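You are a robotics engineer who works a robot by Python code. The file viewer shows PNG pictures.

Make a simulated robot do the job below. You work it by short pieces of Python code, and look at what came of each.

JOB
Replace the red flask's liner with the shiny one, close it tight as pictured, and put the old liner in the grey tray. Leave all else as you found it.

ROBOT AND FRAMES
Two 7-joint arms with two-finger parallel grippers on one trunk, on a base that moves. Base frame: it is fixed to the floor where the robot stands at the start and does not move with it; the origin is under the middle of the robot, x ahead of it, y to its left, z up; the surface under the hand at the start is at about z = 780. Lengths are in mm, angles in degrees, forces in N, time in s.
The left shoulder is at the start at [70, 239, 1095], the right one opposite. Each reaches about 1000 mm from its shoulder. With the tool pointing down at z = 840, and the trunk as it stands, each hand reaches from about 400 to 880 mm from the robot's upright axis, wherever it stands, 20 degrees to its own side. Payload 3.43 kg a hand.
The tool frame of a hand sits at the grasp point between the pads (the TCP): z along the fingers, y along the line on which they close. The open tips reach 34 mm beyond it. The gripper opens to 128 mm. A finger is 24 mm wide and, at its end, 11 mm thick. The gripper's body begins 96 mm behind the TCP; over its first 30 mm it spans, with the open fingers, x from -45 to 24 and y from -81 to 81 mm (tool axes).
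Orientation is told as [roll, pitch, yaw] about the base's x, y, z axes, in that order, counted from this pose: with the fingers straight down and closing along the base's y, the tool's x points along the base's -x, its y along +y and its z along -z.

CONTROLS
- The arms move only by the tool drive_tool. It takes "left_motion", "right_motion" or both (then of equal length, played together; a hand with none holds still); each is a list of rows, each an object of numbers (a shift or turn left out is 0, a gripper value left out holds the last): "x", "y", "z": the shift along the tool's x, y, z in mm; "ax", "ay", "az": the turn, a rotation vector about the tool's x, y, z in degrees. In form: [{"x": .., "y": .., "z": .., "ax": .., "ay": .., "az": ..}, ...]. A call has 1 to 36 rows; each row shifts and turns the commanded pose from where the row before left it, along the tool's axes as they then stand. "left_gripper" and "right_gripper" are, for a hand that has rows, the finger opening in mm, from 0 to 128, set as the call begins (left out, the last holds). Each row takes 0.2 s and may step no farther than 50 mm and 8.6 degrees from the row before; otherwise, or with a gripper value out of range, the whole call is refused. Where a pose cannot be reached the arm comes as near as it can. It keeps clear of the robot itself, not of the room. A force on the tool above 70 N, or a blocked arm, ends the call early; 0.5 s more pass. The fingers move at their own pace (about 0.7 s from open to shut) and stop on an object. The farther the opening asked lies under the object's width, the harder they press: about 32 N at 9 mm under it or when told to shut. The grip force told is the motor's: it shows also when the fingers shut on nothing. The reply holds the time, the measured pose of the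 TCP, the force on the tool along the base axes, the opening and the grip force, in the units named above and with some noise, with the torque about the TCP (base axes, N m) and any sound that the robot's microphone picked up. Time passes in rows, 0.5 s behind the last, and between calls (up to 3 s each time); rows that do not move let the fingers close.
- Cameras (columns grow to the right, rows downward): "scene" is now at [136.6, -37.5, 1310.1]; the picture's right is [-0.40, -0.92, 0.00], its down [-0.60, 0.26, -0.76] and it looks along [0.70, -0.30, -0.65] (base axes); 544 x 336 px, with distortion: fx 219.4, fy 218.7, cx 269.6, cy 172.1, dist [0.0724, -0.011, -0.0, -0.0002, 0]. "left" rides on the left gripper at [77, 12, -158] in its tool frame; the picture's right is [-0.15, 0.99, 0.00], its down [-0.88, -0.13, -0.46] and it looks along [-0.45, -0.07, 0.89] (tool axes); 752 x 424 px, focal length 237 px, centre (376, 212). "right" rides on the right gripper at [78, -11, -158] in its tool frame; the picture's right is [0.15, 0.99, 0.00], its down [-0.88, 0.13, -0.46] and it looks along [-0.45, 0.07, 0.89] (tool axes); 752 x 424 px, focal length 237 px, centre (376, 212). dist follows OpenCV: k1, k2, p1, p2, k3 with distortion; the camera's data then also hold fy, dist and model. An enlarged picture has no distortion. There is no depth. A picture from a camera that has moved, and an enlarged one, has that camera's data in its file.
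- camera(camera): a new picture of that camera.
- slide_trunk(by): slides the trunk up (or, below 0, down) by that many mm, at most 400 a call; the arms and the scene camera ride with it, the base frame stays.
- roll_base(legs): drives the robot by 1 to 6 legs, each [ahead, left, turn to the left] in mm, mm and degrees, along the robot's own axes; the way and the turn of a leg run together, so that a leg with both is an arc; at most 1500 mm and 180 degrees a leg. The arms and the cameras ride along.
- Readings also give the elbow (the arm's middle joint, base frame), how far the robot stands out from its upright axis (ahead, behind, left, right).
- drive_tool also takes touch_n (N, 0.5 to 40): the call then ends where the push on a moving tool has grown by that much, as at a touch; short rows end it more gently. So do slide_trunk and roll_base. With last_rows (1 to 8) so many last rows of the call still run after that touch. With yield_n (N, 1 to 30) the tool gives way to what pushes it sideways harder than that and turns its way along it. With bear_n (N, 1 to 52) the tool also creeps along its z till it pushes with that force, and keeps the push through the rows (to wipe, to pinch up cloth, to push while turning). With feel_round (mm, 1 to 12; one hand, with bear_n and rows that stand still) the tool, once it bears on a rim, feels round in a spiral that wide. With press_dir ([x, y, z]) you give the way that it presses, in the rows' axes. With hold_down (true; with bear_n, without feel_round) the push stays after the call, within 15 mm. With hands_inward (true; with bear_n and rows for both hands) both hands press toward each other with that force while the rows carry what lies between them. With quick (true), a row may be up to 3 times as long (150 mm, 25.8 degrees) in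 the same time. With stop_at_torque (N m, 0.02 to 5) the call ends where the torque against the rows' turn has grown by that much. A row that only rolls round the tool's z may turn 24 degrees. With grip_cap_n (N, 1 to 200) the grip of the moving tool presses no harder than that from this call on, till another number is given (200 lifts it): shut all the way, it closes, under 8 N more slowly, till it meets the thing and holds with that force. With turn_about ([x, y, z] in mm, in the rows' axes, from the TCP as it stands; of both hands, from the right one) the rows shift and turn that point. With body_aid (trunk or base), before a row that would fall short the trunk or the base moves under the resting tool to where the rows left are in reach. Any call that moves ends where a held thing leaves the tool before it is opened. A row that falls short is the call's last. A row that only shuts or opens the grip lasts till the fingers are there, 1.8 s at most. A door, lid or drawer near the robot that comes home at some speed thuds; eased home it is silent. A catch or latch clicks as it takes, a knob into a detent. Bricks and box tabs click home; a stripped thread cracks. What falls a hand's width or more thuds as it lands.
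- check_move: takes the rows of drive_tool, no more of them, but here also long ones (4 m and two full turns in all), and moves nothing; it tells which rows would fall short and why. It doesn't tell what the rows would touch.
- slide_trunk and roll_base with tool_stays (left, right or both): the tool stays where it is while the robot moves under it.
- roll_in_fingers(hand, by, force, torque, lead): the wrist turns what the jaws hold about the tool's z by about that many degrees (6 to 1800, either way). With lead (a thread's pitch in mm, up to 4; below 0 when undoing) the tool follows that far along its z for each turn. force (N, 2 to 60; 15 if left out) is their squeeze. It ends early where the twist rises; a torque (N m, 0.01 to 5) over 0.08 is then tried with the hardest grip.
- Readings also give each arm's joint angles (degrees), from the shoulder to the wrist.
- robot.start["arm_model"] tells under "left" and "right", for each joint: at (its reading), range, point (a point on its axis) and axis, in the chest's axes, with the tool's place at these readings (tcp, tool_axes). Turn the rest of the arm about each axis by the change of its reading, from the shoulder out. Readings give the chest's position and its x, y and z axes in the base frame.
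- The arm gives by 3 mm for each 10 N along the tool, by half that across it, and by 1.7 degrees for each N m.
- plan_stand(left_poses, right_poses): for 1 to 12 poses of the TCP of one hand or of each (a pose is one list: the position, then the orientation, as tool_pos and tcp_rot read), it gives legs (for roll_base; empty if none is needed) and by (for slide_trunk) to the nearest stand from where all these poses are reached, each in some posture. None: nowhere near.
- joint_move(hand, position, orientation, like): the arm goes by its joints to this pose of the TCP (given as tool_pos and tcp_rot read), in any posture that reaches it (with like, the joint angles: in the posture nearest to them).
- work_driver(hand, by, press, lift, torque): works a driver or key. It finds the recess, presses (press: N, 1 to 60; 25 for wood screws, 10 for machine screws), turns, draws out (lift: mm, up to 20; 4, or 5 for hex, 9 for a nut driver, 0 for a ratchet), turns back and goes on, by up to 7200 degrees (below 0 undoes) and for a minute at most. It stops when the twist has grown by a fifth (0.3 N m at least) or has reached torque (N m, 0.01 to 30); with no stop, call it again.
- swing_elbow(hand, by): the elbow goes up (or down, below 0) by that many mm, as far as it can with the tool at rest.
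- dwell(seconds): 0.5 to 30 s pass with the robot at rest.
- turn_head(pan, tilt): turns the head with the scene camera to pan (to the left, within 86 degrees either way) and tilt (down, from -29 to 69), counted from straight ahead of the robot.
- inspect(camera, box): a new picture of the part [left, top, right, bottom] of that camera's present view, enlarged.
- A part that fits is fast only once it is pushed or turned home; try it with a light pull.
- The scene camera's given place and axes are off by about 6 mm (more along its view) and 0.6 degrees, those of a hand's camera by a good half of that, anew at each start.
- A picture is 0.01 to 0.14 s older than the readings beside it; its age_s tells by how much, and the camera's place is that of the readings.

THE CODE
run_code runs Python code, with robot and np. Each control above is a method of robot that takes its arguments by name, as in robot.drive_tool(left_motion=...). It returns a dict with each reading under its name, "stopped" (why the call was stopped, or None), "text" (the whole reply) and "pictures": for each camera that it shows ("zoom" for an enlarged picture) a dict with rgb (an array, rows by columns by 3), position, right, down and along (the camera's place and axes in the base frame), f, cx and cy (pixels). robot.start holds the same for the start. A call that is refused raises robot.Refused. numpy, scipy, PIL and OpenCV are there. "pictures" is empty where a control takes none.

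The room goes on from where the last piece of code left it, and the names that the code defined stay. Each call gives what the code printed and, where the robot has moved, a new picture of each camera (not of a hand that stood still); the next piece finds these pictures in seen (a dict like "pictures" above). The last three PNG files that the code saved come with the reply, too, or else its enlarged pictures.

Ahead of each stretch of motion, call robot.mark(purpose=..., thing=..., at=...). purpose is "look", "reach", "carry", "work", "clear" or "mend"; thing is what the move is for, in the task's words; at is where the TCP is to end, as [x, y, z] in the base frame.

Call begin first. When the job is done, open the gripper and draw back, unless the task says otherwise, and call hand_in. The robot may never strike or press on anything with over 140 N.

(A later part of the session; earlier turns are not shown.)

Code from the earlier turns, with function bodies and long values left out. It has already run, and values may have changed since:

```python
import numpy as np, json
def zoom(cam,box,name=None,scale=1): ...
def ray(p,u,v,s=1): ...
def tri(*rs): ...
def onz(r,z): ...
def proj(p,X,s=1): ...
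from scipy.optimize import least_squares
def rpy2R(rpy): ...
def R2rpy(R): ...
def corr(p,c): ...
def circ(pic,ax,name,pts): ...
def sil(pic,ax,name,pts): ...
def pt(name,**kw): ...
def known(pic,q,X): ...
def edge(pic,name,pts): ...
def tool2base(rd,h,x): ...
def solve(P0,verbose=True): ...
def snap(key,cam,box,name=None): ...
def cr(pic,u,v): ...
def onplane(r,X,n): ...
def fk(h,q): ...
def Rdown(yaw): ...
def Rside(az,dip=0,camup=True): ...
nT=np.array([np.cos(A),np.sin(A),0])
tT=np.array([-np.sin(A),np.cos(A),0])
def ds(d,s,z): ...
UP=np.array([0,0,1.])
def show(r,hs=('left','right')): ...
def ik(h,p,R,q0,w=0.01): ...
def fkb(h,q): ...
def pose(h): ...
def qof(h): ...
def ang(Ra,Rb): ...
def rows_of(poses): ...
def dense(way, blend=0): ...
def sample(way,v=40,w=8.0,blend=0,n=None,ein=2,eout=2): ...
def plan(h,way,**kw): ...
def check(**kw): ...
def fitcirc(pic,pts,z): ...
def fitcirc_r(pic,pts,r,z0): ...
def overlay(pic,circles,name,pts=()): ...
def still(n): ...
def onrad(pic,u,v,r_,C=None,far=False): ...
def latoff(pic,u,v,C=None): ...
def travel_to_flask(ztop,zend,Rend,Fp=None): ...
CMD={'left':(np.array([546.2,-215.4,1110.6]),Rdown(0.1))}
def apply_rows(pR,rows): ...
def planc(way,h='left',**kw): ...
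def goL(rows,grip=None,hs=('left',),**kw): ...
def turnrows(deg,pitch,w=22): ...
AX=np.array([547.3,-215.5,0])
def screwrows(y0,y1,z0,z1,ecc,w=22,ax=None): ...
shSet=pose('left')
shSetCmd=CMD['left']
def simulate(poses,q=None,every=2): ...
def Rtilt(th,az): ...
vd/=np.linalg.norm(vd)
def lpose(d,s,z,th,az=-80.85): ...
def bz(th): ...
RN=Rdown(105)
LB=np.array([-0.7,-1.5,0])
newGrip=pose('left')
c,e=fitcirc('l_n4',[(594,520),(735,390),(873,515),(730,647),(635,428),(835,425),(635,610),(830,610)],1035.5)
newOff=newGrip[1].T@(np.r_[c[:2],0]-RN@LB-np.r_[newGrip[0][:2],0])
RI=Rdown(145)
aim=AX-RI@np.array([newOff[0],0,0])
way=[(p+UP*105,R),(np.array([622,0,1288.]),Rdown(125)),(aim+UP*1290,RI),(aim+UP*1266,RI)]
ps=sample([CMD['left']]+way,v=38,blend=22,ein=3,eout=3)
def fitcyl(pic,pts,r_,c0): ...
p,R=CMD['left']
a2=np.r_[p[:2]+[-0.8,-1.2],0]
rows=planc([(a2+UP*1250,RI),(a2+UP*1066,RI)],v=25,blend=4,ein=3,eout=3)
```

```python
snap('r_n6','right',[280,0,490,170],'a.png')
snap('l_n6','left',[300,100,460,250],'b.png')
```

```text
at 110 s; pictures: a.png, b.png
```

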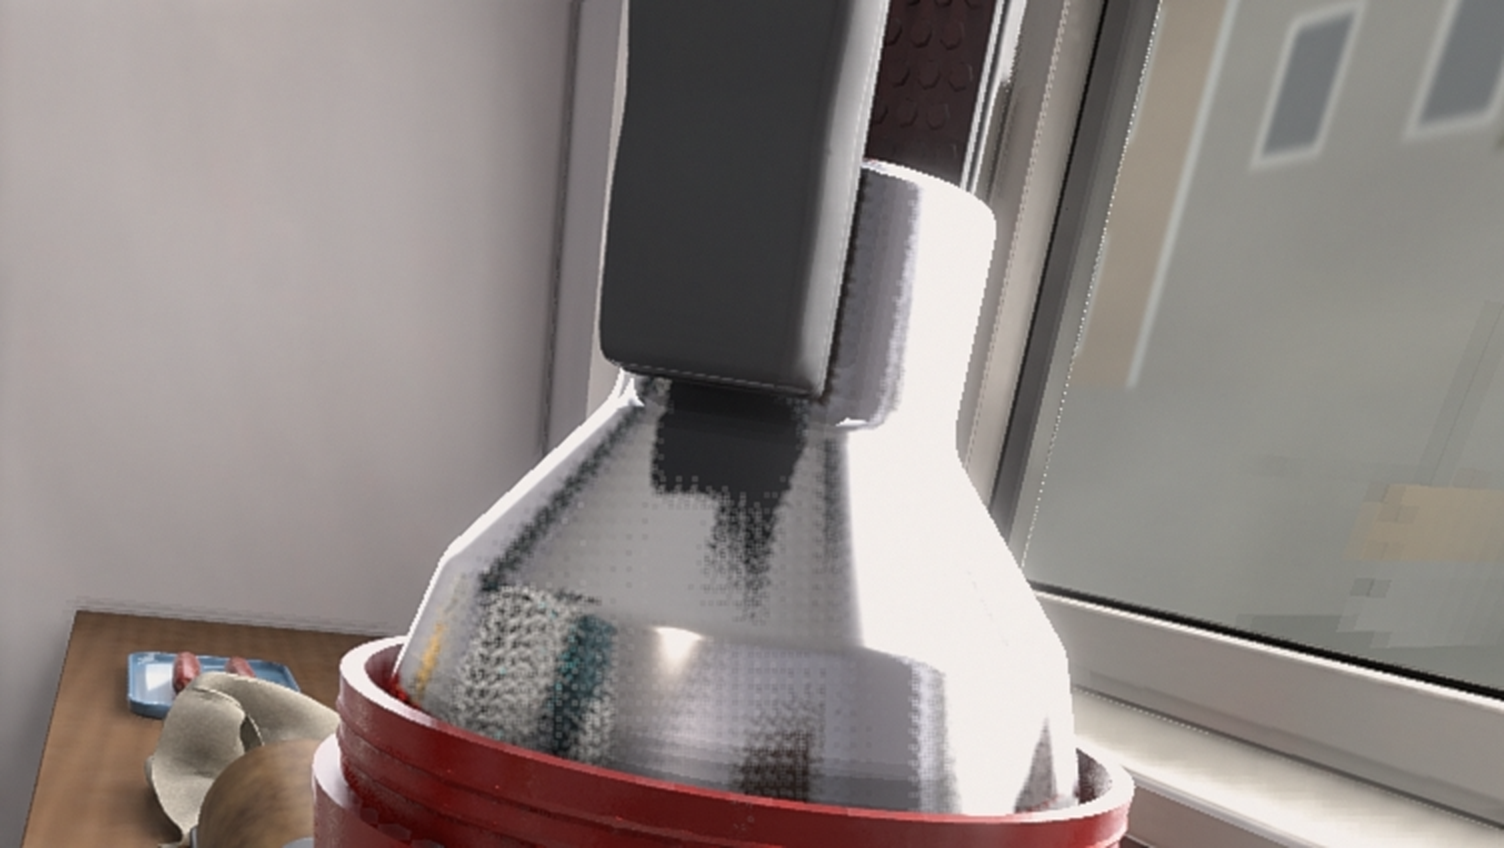

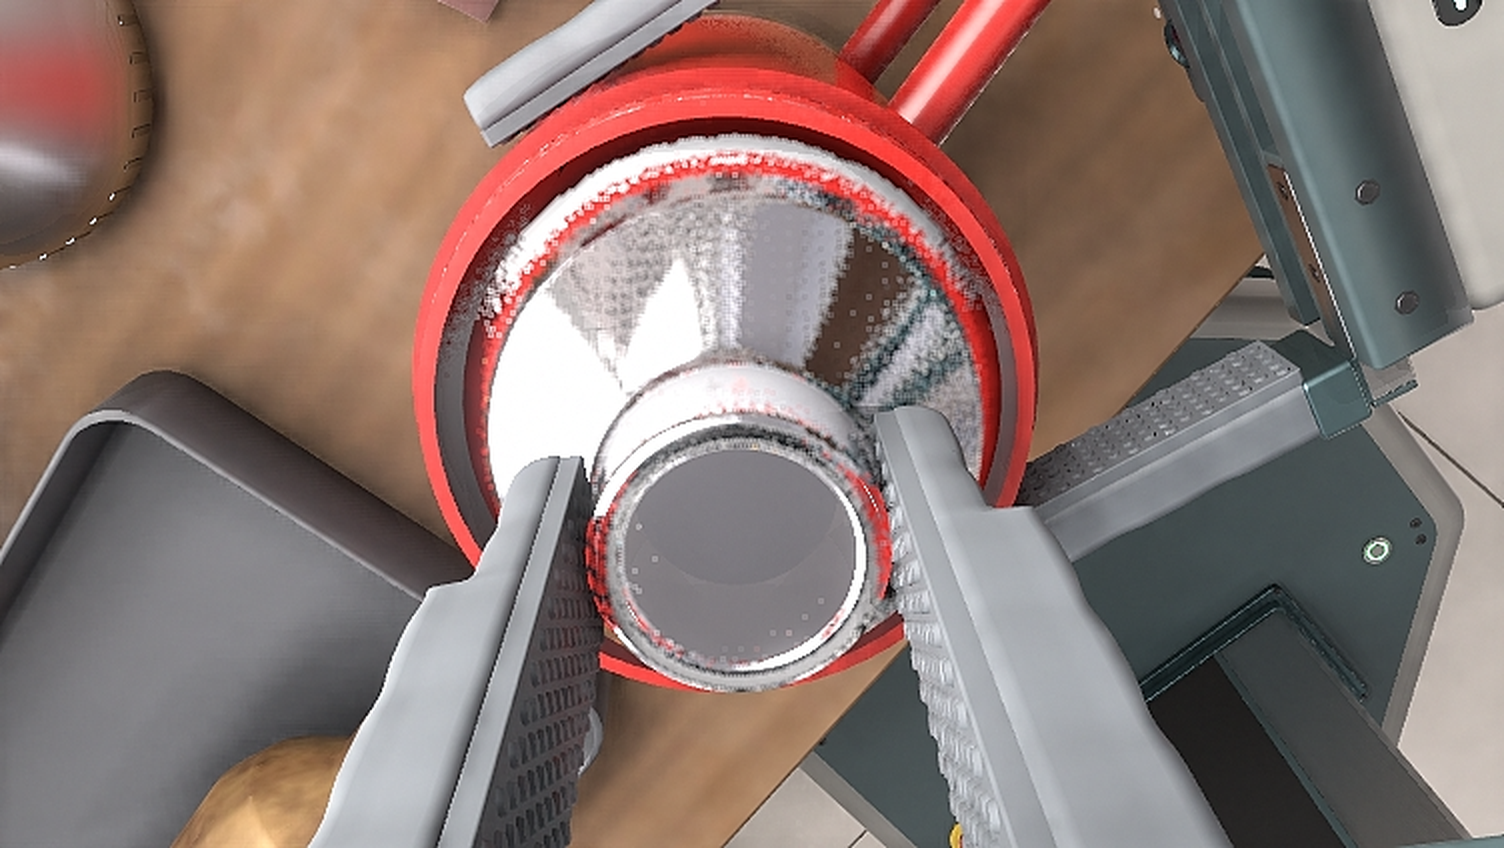

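```python
rim,e=fitcirc('l_n6',[(435,385),(720,116),(1018,385),(510,204),(930,200),(460,505),(1005,470)],992.5);print('rim',rim,e)
lipz=pose('left')[0][2]-13
lip,e=fitcirc('l_n6',[(590,555),(735,692),(892,550),(630,650),(845,650)],lipz-1.5);print('lip',lip,e)
bore,e=fitcirc('l_n6',[(622,555),(735,449),(855,550),(740,663)],lipz-2);print('bore',bore,e)
print('right cam: rim',fitcyl('r_n6',[(339,672),(1134,790)],56.2,AX),'neck right edge lat',latoff('r_n6',975,340,AX),'cone',latoff('r_n6',446,553,AX),latoff('r_n6',1066,655,AX),'rim',latoff('r_n6',339,672,AX),latoff('r_n6',1134,790,AX))
print('lip z',onrad('r_n6',880,163,21.5,AX),'old',onrad('r_o2',860,285,21.5,AX))
```

```text
rim [ 547.5 -215.1   52.8] 0.44
lip [ 544.7 -215.1   22. ] 0.25
bore [ 544.8 -214.8   17.1] 0.05
right cam: rim [ 547.2 -215.3] neck right edge lat 22.0 cone -43.1 42.7 rim -56.3 56.0
lip z [ 546.8 -237.  1053.9] old [ 546.3 -237.  1043.3]
at 110 s; pictures: none, as the robot has not moved
```

```python
rows=planc([(CMD['left'][0]+np.array([0.5,1.8,-4]),RI)],n=2,ein=0,eout=0)+[dict(z=1.5)]*9
r=goL(rows,touch_n=5,hs=('left','right'))
snap('r_n7','right',[280,0,490,170],'a.png')
```

```text
t 112.5 stopped: stopped in row 10 (left hand): the force on the tool changed by as much as was asked; the commanded pose now lies on the row's line, as far along as the tool got
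  left [546.6, -216.1, 1054.9] [-0.1, -0.4, 145.0] F [-1.2, 0.3, -2.5] T [0.0, 0.0, 0.04] w 43.5 g 32.1 q [112.9, 7.1, -106.4, 99.5, -68.9, 74.2, 51.0]
  right [543.0, -233.4, 946.5] [-166.2, 89.4, 91.2] F [0.4, -0.1, 0.8] T [0.0, 0.0, -0.04] w 119.6 g 31.5 q [25.5, 48.2, -47.3, 112.7, 137.2, -29.6, 94.2]
  * left joints allow a turn about the tool's z of [220.0, -160.0]
  * stopped in row 10 (left hand) the force on the tool changed by as much as was asked; the commanded pose now lies on the row's line, as far along as the tool got
  cmd [ 547.7 -215.4 1054.9] [ -0.   0. 145.] meas-cmd [-1.1 -0.7  0. ]
at 112 s; pictures: scene, left, a.png
```

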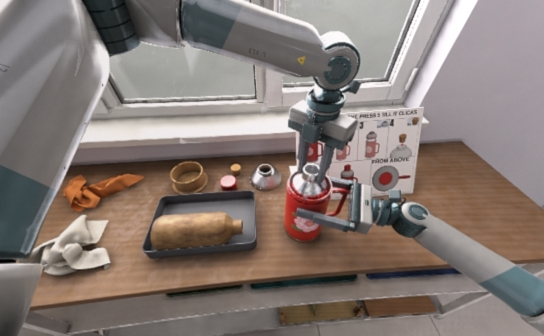

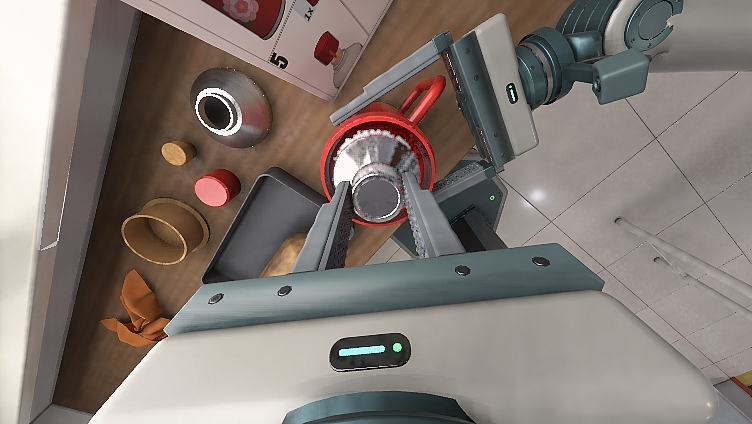

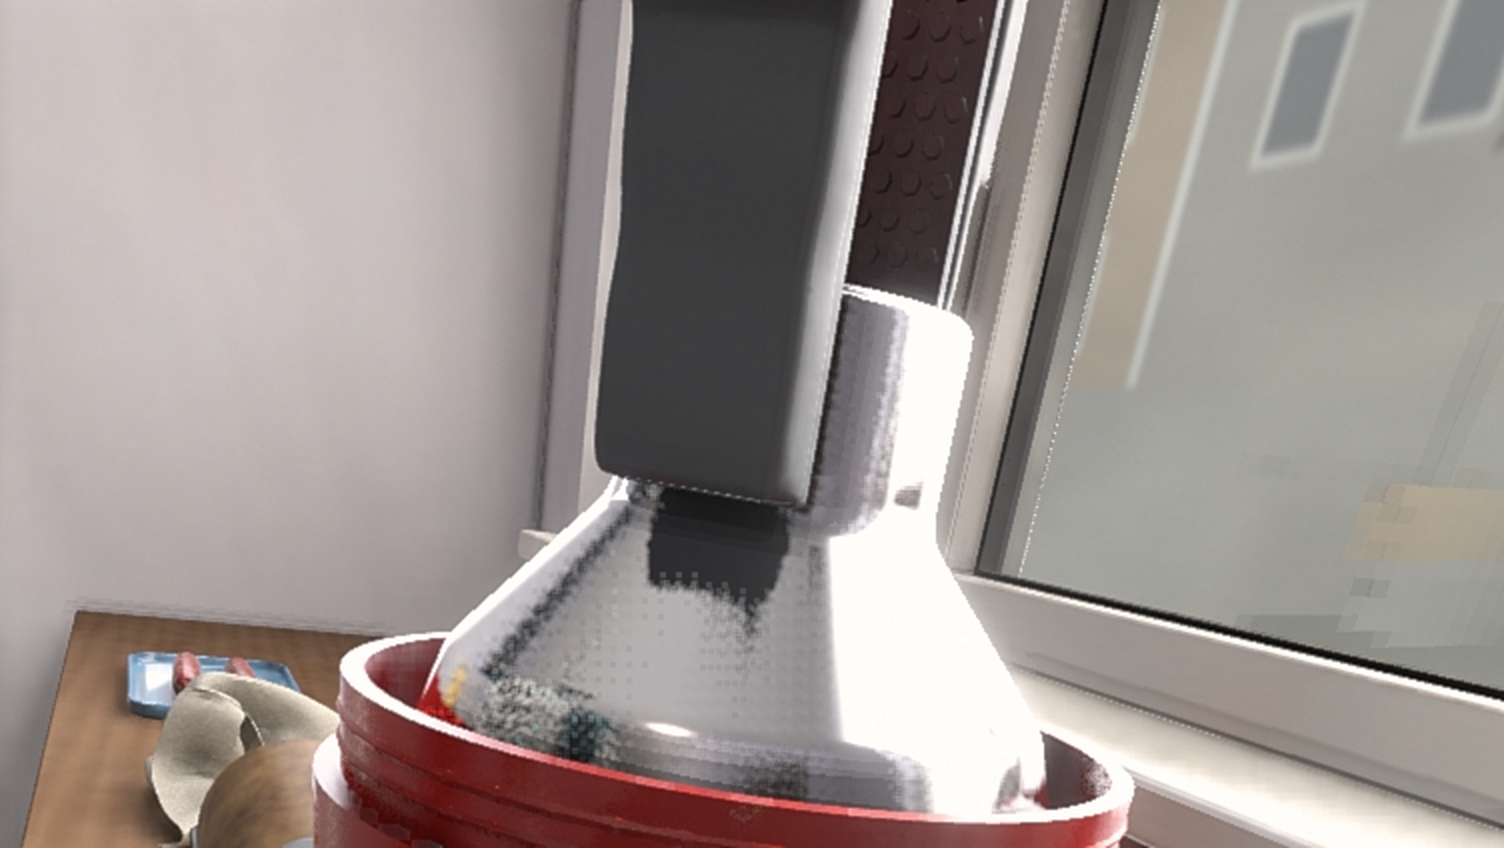

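```python
robot.mark(purpose='clear',thing='shiny liner',at=(AX+UP*1110).round(1).tolist())
p,R=CMD['left'];SH=np.r_[shSet[0][:2],0];RP=Rdown(189)
shc=np.r_[shSetCmd[0][:2],0]
way=[(np.r_[p[:2],1125],R),(ds(630,-200,1112),Rdown(170)),(shc+UP*985,RP),(shc+UP*852,RP)]
rows=planc(way,v=42,blend=26,eout=3);check(left_motion=rows)
r=goL(still(1),128)
robot.mark(purpose='reach',thing='flask shoulder',at=(SH+UP*818).round(1).tolist())
r=goL(rows)
snap('l_p1','left',[280,90,480,270],'a.png')
snap('r_n8','right',[280,0,490,170],'b.png')
```

```text
every row is in reach
t 113.3 stopped: None
  left [546.7, -216.2, 1054.5] [0.4, -0.2, 144.8] F [0.0, 0.1, 0.1] T [-0.01, 0.0, -0.01] w 127.9 g 0.1 q [112.7, 7.4, -106.4, 99.6, -69.0, 73.9, 51.0]
  * left_mean force [-0.07, -0.11, -0.5]
  * right_mean force [0.49, -0.74, 0.22]
  * left joints allow a turn about the tool's z of [220.0, -160.0]
  cmd [ 547.7 -215.4 1054.9] [ -0.   0. 145.] meas-cmd [-1.  -0.8 -0.4]
t 116.7 stopped: None
  left [745.5, -75.2, 851.2] [-0.2, -0.4, -171.0] F [-0.7, 0.0, -0.4] T [0.01, -0.01, 0.0] w 127.9 g 0.0 q [92.9, 11.2, -119.1, 65.1, -74.2, 65.8, 58.8]
  * left joints allow a turn about the tool's z of [230.0, -120.0]
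  cmd [746.9 -76.1 852. ] [  -0.    0. -171.] meas-cmd [-1.4  0.9 -0.8]
at 117 s; pictures: scene, left, a.png, b.png
```

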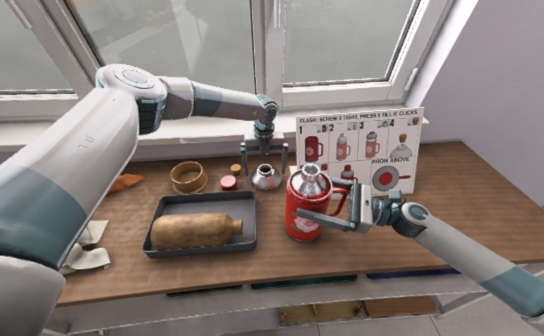

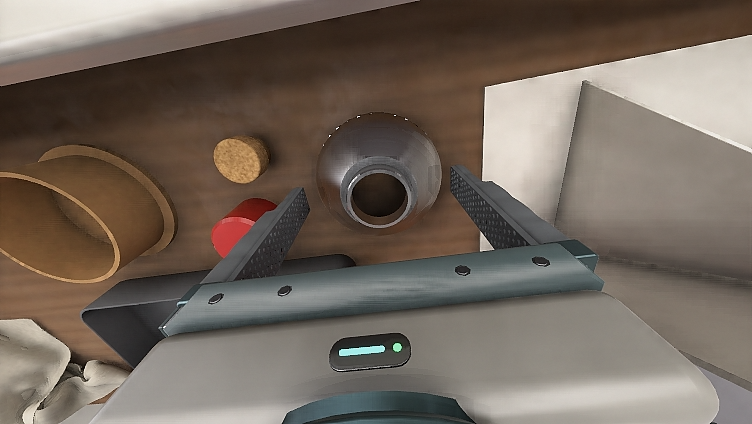

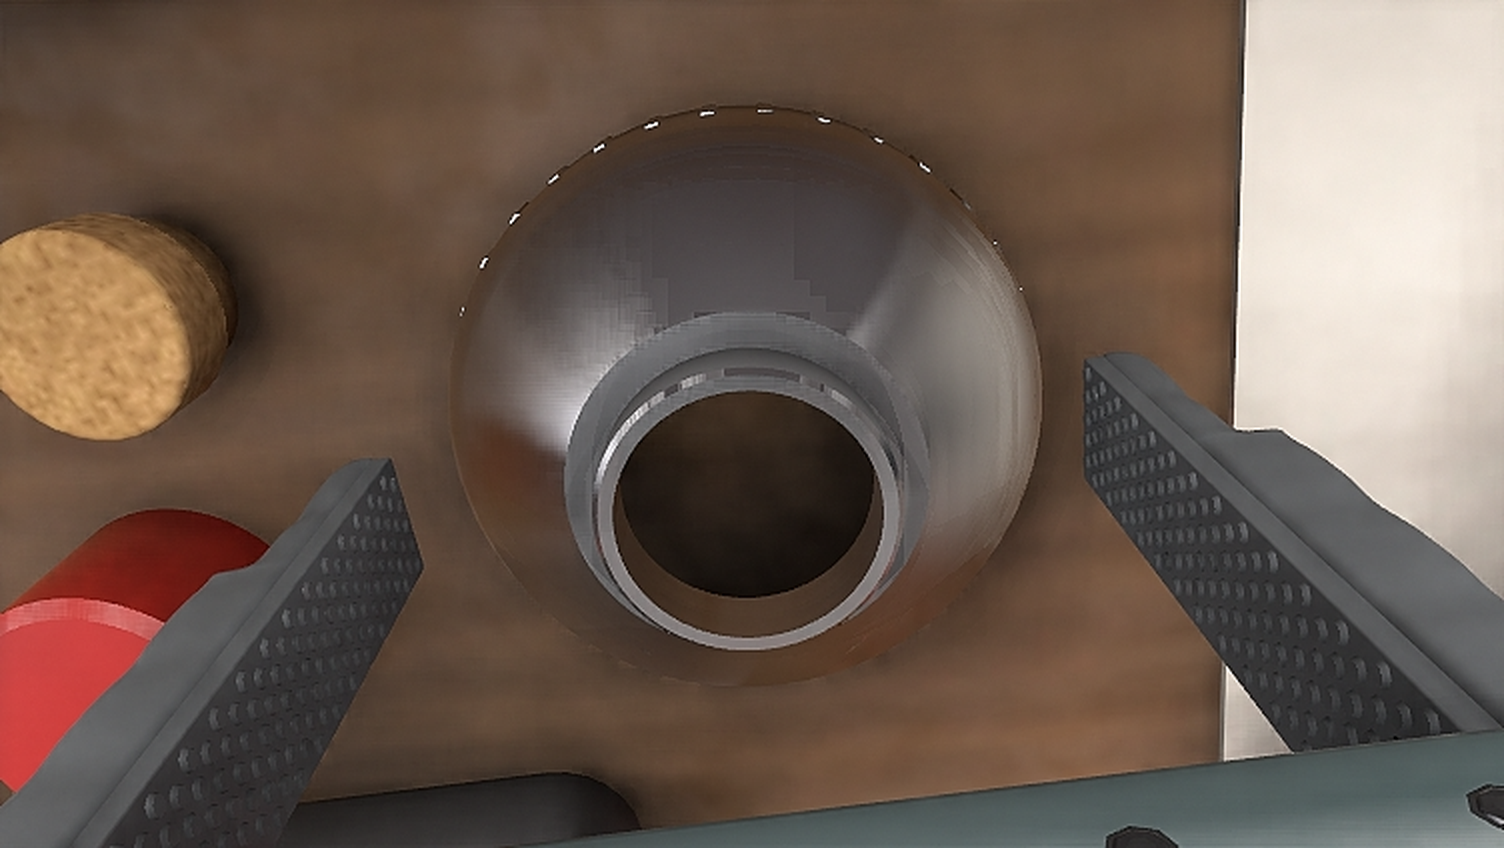

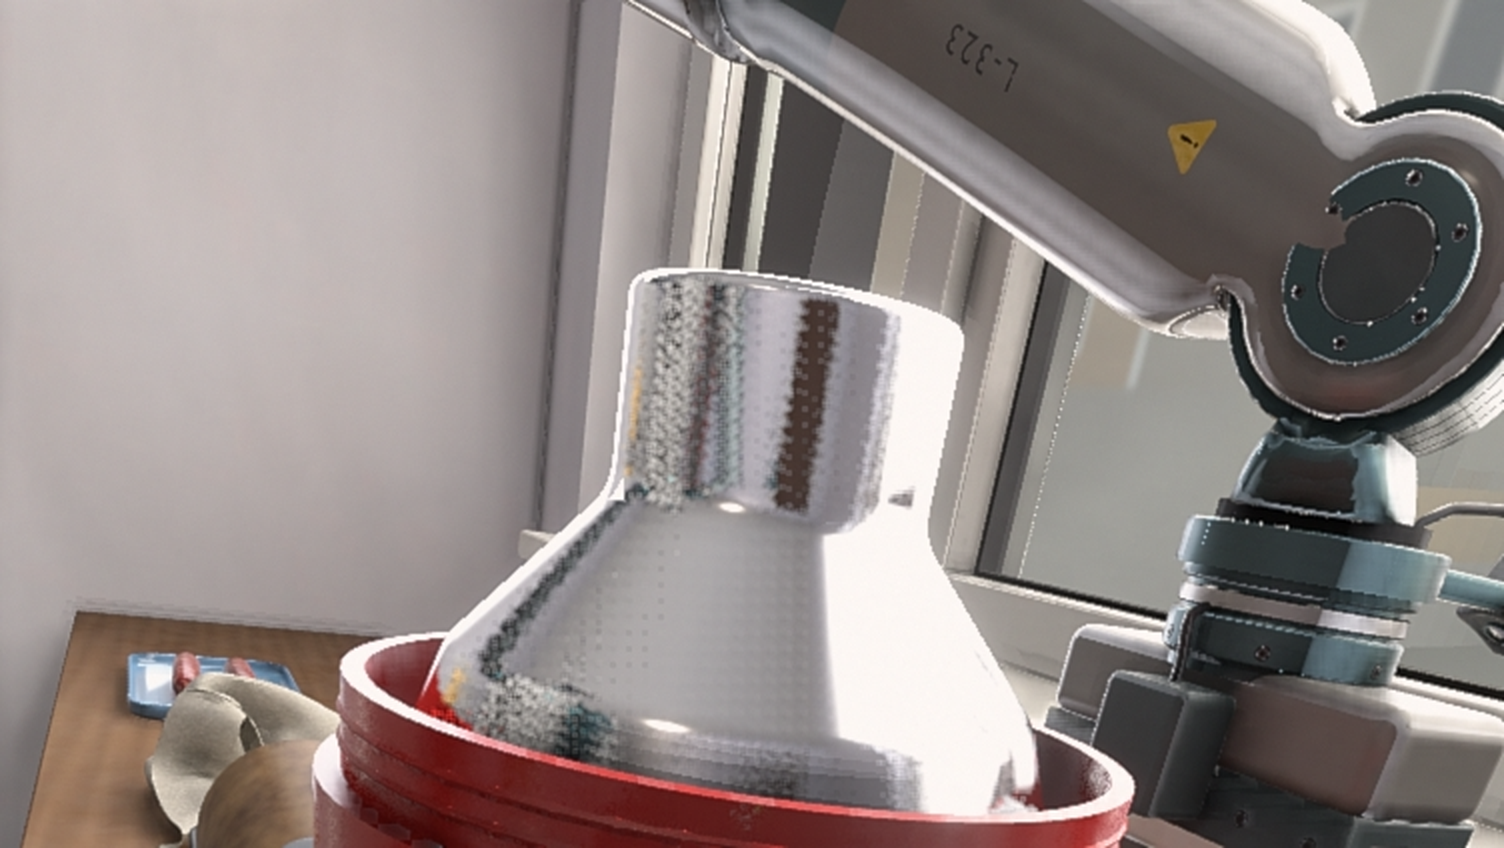

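```python
c,e=fitcirc('l_p1',[(612,510),(748,391),(885,510),(748,637),(650,425),(845,425),(650,597),(848,595)],781+60.5);print(c,e,'corrected',np.r_[c[:2],0]-RP@LB,'set',SH)
print('neck new',fitcyl('r_n8',[(628,310),(614,470),(961,350),(931,510)],21.8,AX),'old',fitcyl('r_o2',[(629,310),(618,470),(969,350),(938,510)],21.8,AX),'rim',fitcyl('r_n8',[(339,672),(1134,790)],56.2,AX))
snap('s_p1','scene',[270,145,350,225],'b.png')
```

```text
[744.8 -75.8  23.1] 0.37 corrected [745.72603354 -77.17202839   0.        ] set [744.8 -75.3   0. ]
neck new [ 547.6 -211.9] old [ 546.9 -214.9] rim [ 547.2 -215.2]
at 117 s; pictures: b.png
```

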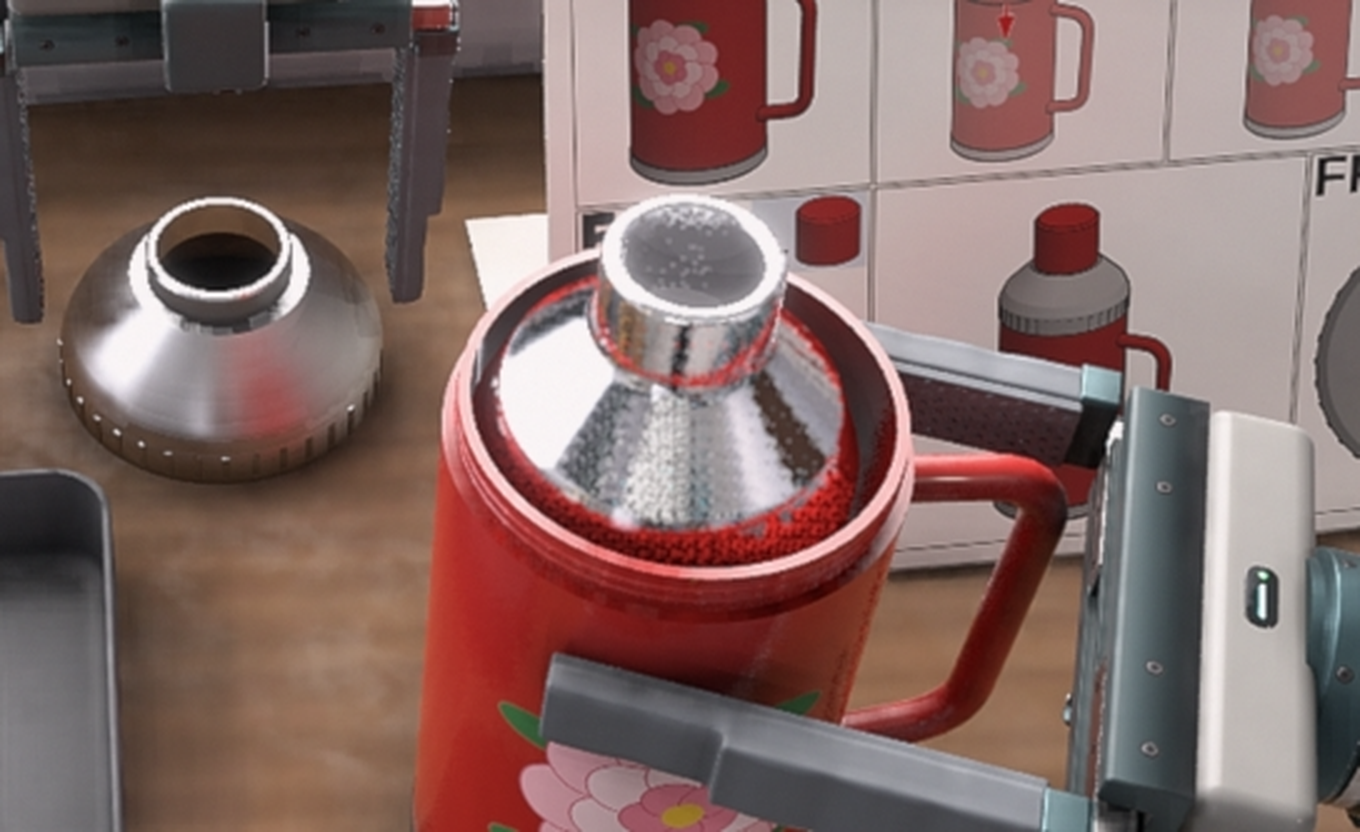

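```python
r=goL(planc([(shc+np.array([-0.3,-0.5,818.8]),RP)],n=4))
if abs(r['left_ft_force'][2])<3:
    r=goL(still(2),100)
    shPick=pose('left');snap('l_p2','left',[310,150,450,280],'a.png')
```

```text
t 117.9 stopped: None
  left [745.9, -75.9, 817.7] [-0.2, -0.4, -171.0] F [0.4, -0.5, -0.5] T [-0.02, 0.01, 0.02] w 127.9 g 0.0 q [89.7, 10.1, -119.6, 62.5, -75.4, 64.0, 58.1]
  * left joints allow a turn about the tool's z of [230.0, -120.0]
  cmd [746.6 -76.6 818.8] [  -0.    0. -171.] meas-cmd [-0.7  0.7 -1.1]
t 118.6 stopped: None
  left [745.7, -75.9, 818.1] [-0.3, 0.0, -171.1] F [0.2, -0.5, -0.3] T [0.01, -0.01, 0.0] w 121.4 g 31.9 q [90.0, 10.3, -119.9, 63.1, -75.8, 63.6, 58.7]
  * left_mean force [0.05, 0.0, -0.23]
  * right_mean force [0.89, -0.23, 0.51]
  * left joints allow a turn about the tool's z of [230.0, -120.0]
  cmd [746.6 -76.6 818.8] [  -0.    0. -171.] meas-cmd [-0.9  0.7 -0.7]
at 119 s; pictures: scene, left, a.png
```

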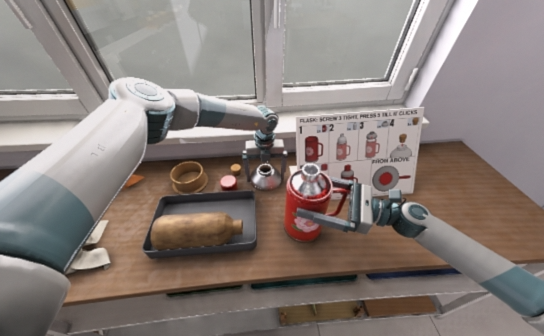

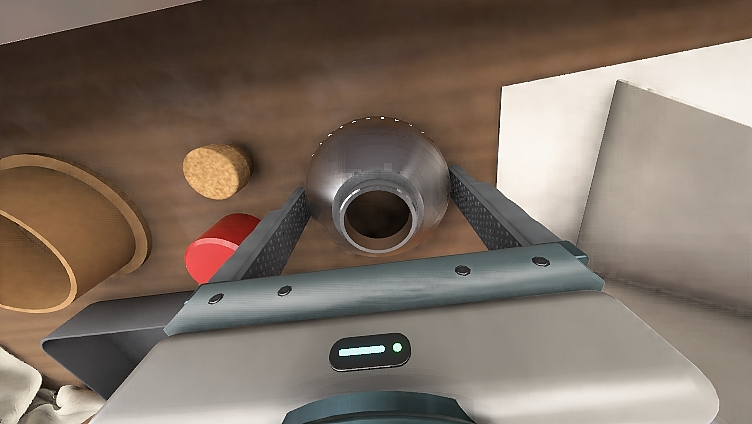

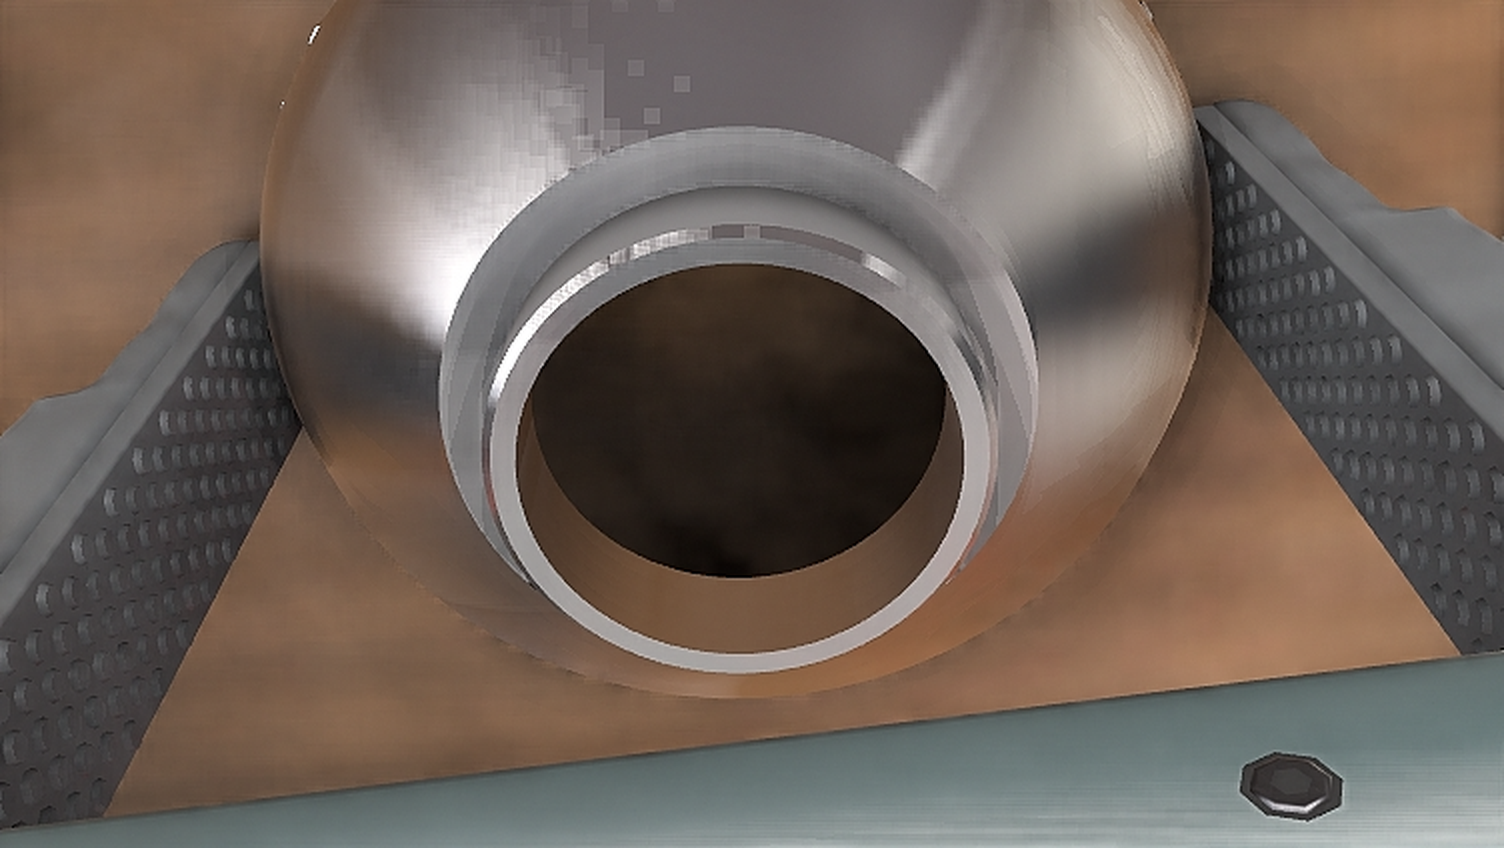

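```python
ct,e=fitcirc_r('l_p2',[(516,460),(740,263),(964,460),(740,653),(580,325),(900,322),(582,600),(898,598)],23.1,841);print('top',ct,e,ct[2]-shPick[0][2])
o,d=cr('l_p2',735,578);Cc=np.r_[ct[:2],0];print('collar bottom',onrad('l_p2',735,578,23.1,Cc,True))
shEcc=shPick[1].T@(Cc-RP@LB-np.r_[shPick[0][:2],0]);print('ecc',shEcc)
RW=Rdown(250);aim=np.array([547.6,-213.0,0])-RW@np.array([shEcc[0],0,0])
p,R=CMD['left']
way=[(np.r_[p[:2],985],R),(ds(630,-200,1115),Rdown(220)),(aim+UP*1122,RW),(aim+UP*1042,RW)]
ps=sample([CMD['left']]+way,v=40,blend=26,eout=4);rows=rows_of(ps);check(left_motion=rows)
for pp,RR in ps: print(round(pp@nT),round(pp@tT),round(pp[2]),round(R2rpy(RR)[2]),end=' | ')
```

```text
top [744.2 -75.5 841.4] 0.22 23.299999999999955
collar bottom [721.1 -75.3 826.3]
ecc [-0.71743872  0.87151451 -0.00456328]
every row is in reach
725 -195 819 -171 | 725 -195 832 -171 | 725 -195 858 -171 | 725 -195 897 -171 | 725 -195 937 -171 | 723 -196 976 -170 | 706 -196 1011 -165 | 683 -197 1043 -157 | 660 -199 1074 -150 | 636 -201 1105 -142 | 606 -219 1116 -134 | 575 -243 1118 -127 | 545 -268 1120 -119 | 514 -292 1117 -112 | 507 -298 1089 -110 | 507 -298 1066 -110 | 507 -298 1050 -110 | 507 -298 1042 -110 |
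at 119 s; pictures: scene
```

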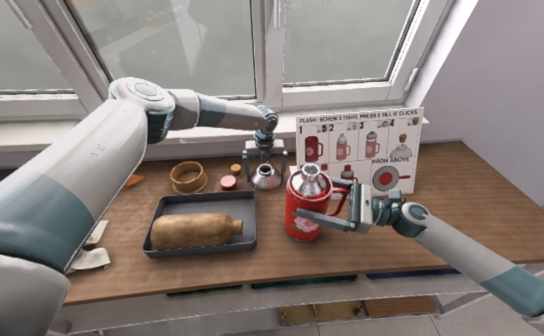

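```python
robot.mark(purpose='carry',thing='flask shoulder',at=(AX+UP*1027).round(1).tolist())
r=goL(rows+still(1))
snap('l_p3','left',[310,150,450,280],'a.png')
snap('r_p3','right',[280,0,490,170],'b.png')
```

```text
t 122.5 stopped: None
  left [545.0, -211.4, 1040.1] [-0.2, -0.2, -109.8] F [-0.4, -0.1, -1.8] T [0.01, 0.0, 0.02] w 121.4 g 32.1 q [122.4, 3.0, -120.7, 100.8, -58.6, 59.7, 150.3]
  * left joints allow a turn about the tool's z of [330.0, -50.0]
  cmd [ 547.8 -212.3 1042. ] [   0.    0. -110.] meas-cmd [-2.8  0.9 -1.9]
at 122 s; pictures: scene, left, a.png, b.png
```

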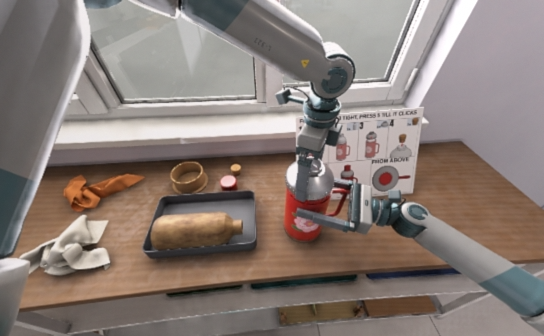

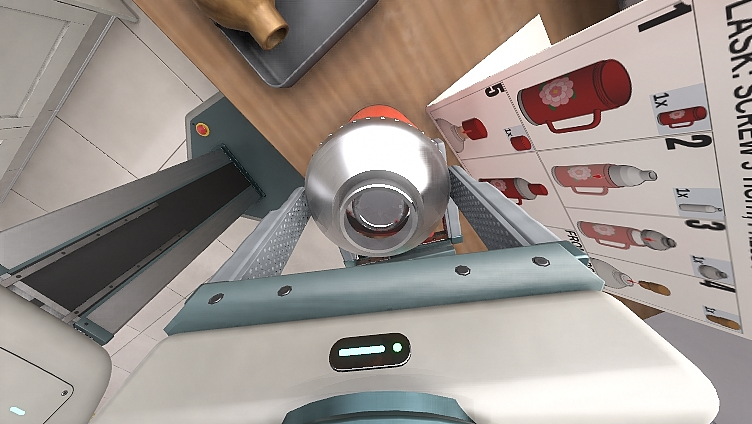

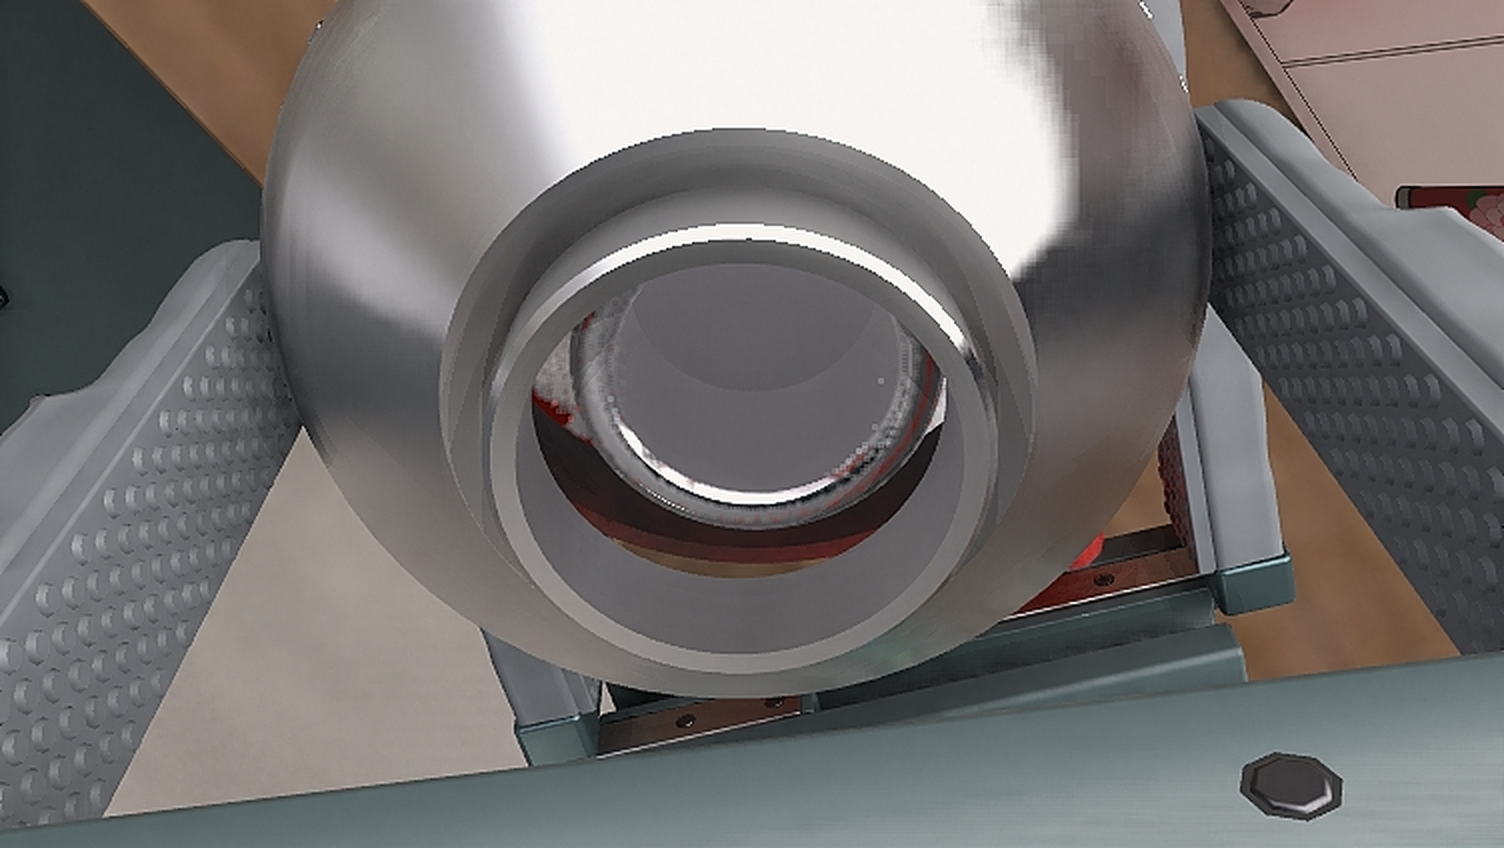

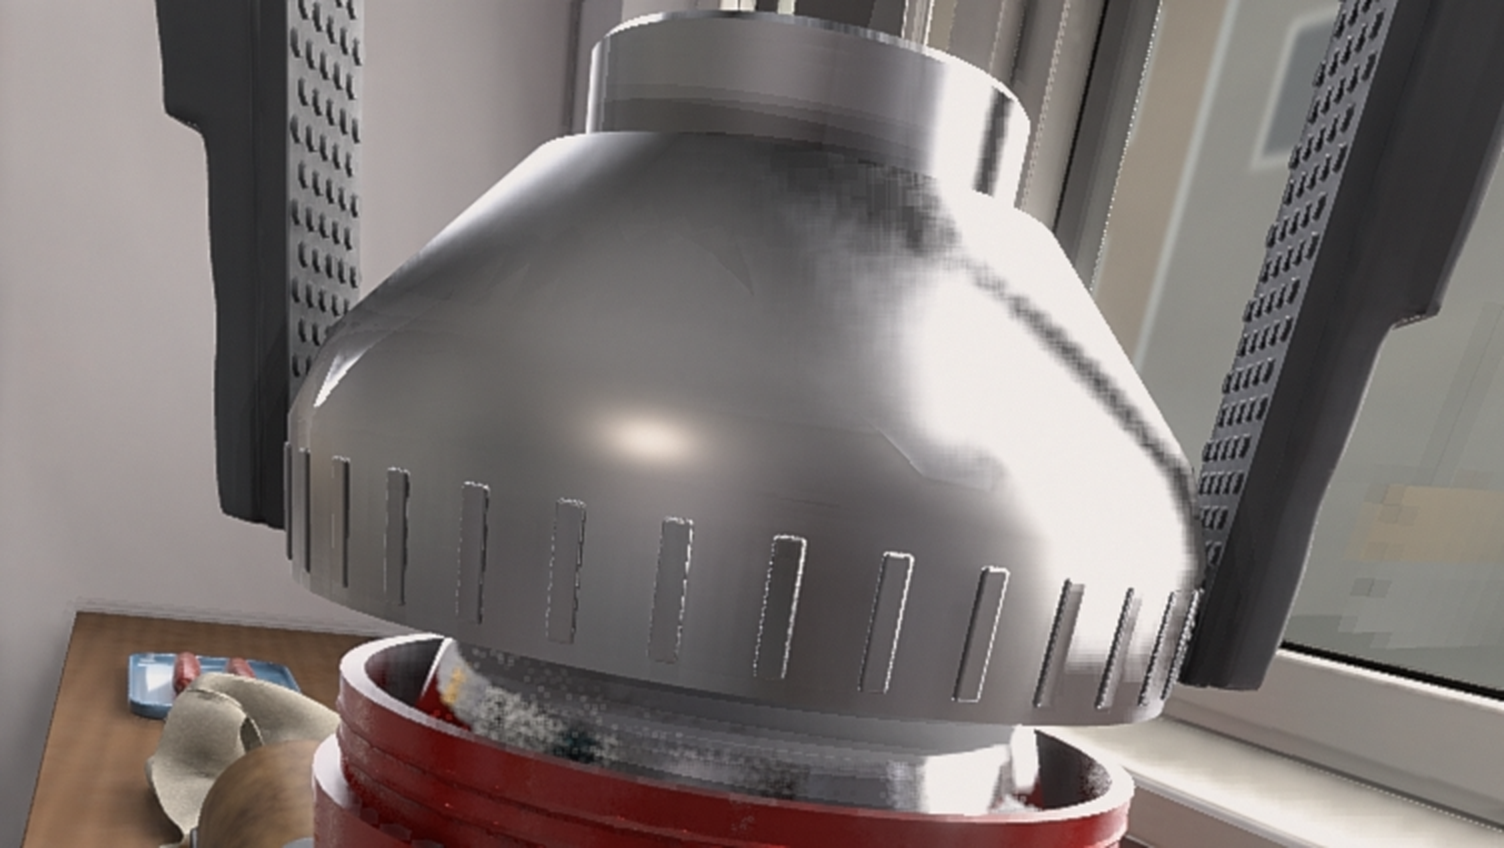

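```python
zt=pose('left')[0][2]
cb,e=fitcirc('l_p3',[(532,400),(735,578),(947,400),(580,518),(900,515)],zt+8.2);print('collar bottom',cb,e)
lp,e=fitcirc('l_p3',[(570,360),(750,530),(620,475),(890,478),(938,380)],1042);print('lip',lp,e)
print('right cam: collar',fitcyl('r_p3',[(588,110),(591,60),(1029,140),(1021,190)],26.4,AX),'band',fitcyl('r_p3',[(289,430),(1200,560)],60.7,AX),'rim',fitcyl('r_p3',[(339,672),(1134,790)],56.2,AX))
print('ref: collar',fitcyl('r_c1',[(353,600),(1033,710)],26.4,AX))
print(onrad('r_p3',760,698,60.7,np.array([545,-212,0])))
```

```text
collar bottom [ 543.7 -212.4   23.5] 0.31
lip [ 545.9 -212.3   21.4] 0.24
right cam: collar [ 544.4 -213.9] band [ 545.2 -208.8] rim [ 546.9 -215.1]
ref: collar [ 547.1 -215.1]
[ 532.  -271.3 1003.1]
at 122 s; pictures: none, as the robot has not moved
```

```python
p,R=CMD['left']
rows=rows_of([(p,R),(p+[2.3,-0.8,-1.5],R),(p+[2.3,-0.8,-4],R),(p+[2.3,-0.8,-6.5],R),(p+[2.3,-0.8,-8.5],R)])
r=goL(rows,touch_n=5)
snap('l_p4','left',[310,150,450,280],'a.png')
snap('r_p4','right',[280,0,490,170],'b.png')
```

```text
t 124.0 stopped: None
  left [551.0, -212.9, 1032.2] [-0.2, -0.2, -109.8] F [0.2, 0.4, -0.5] T [0.04, -0.01, 0.02] w 121.4 g 32.1 q [121.6, 2.6, -121.2, 100.1, -59.1, 59.4, 150.0]
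  * left joints allow a turn about the tool's z of [330.0, -50.0]
  cmd [ 550.1 -213.1 1033.5] [   0.    0. -110.] meas-cmd [ 0.9  0.2 -1.3]
at 124 s; pictures: scene, left, a.png, b.png
```

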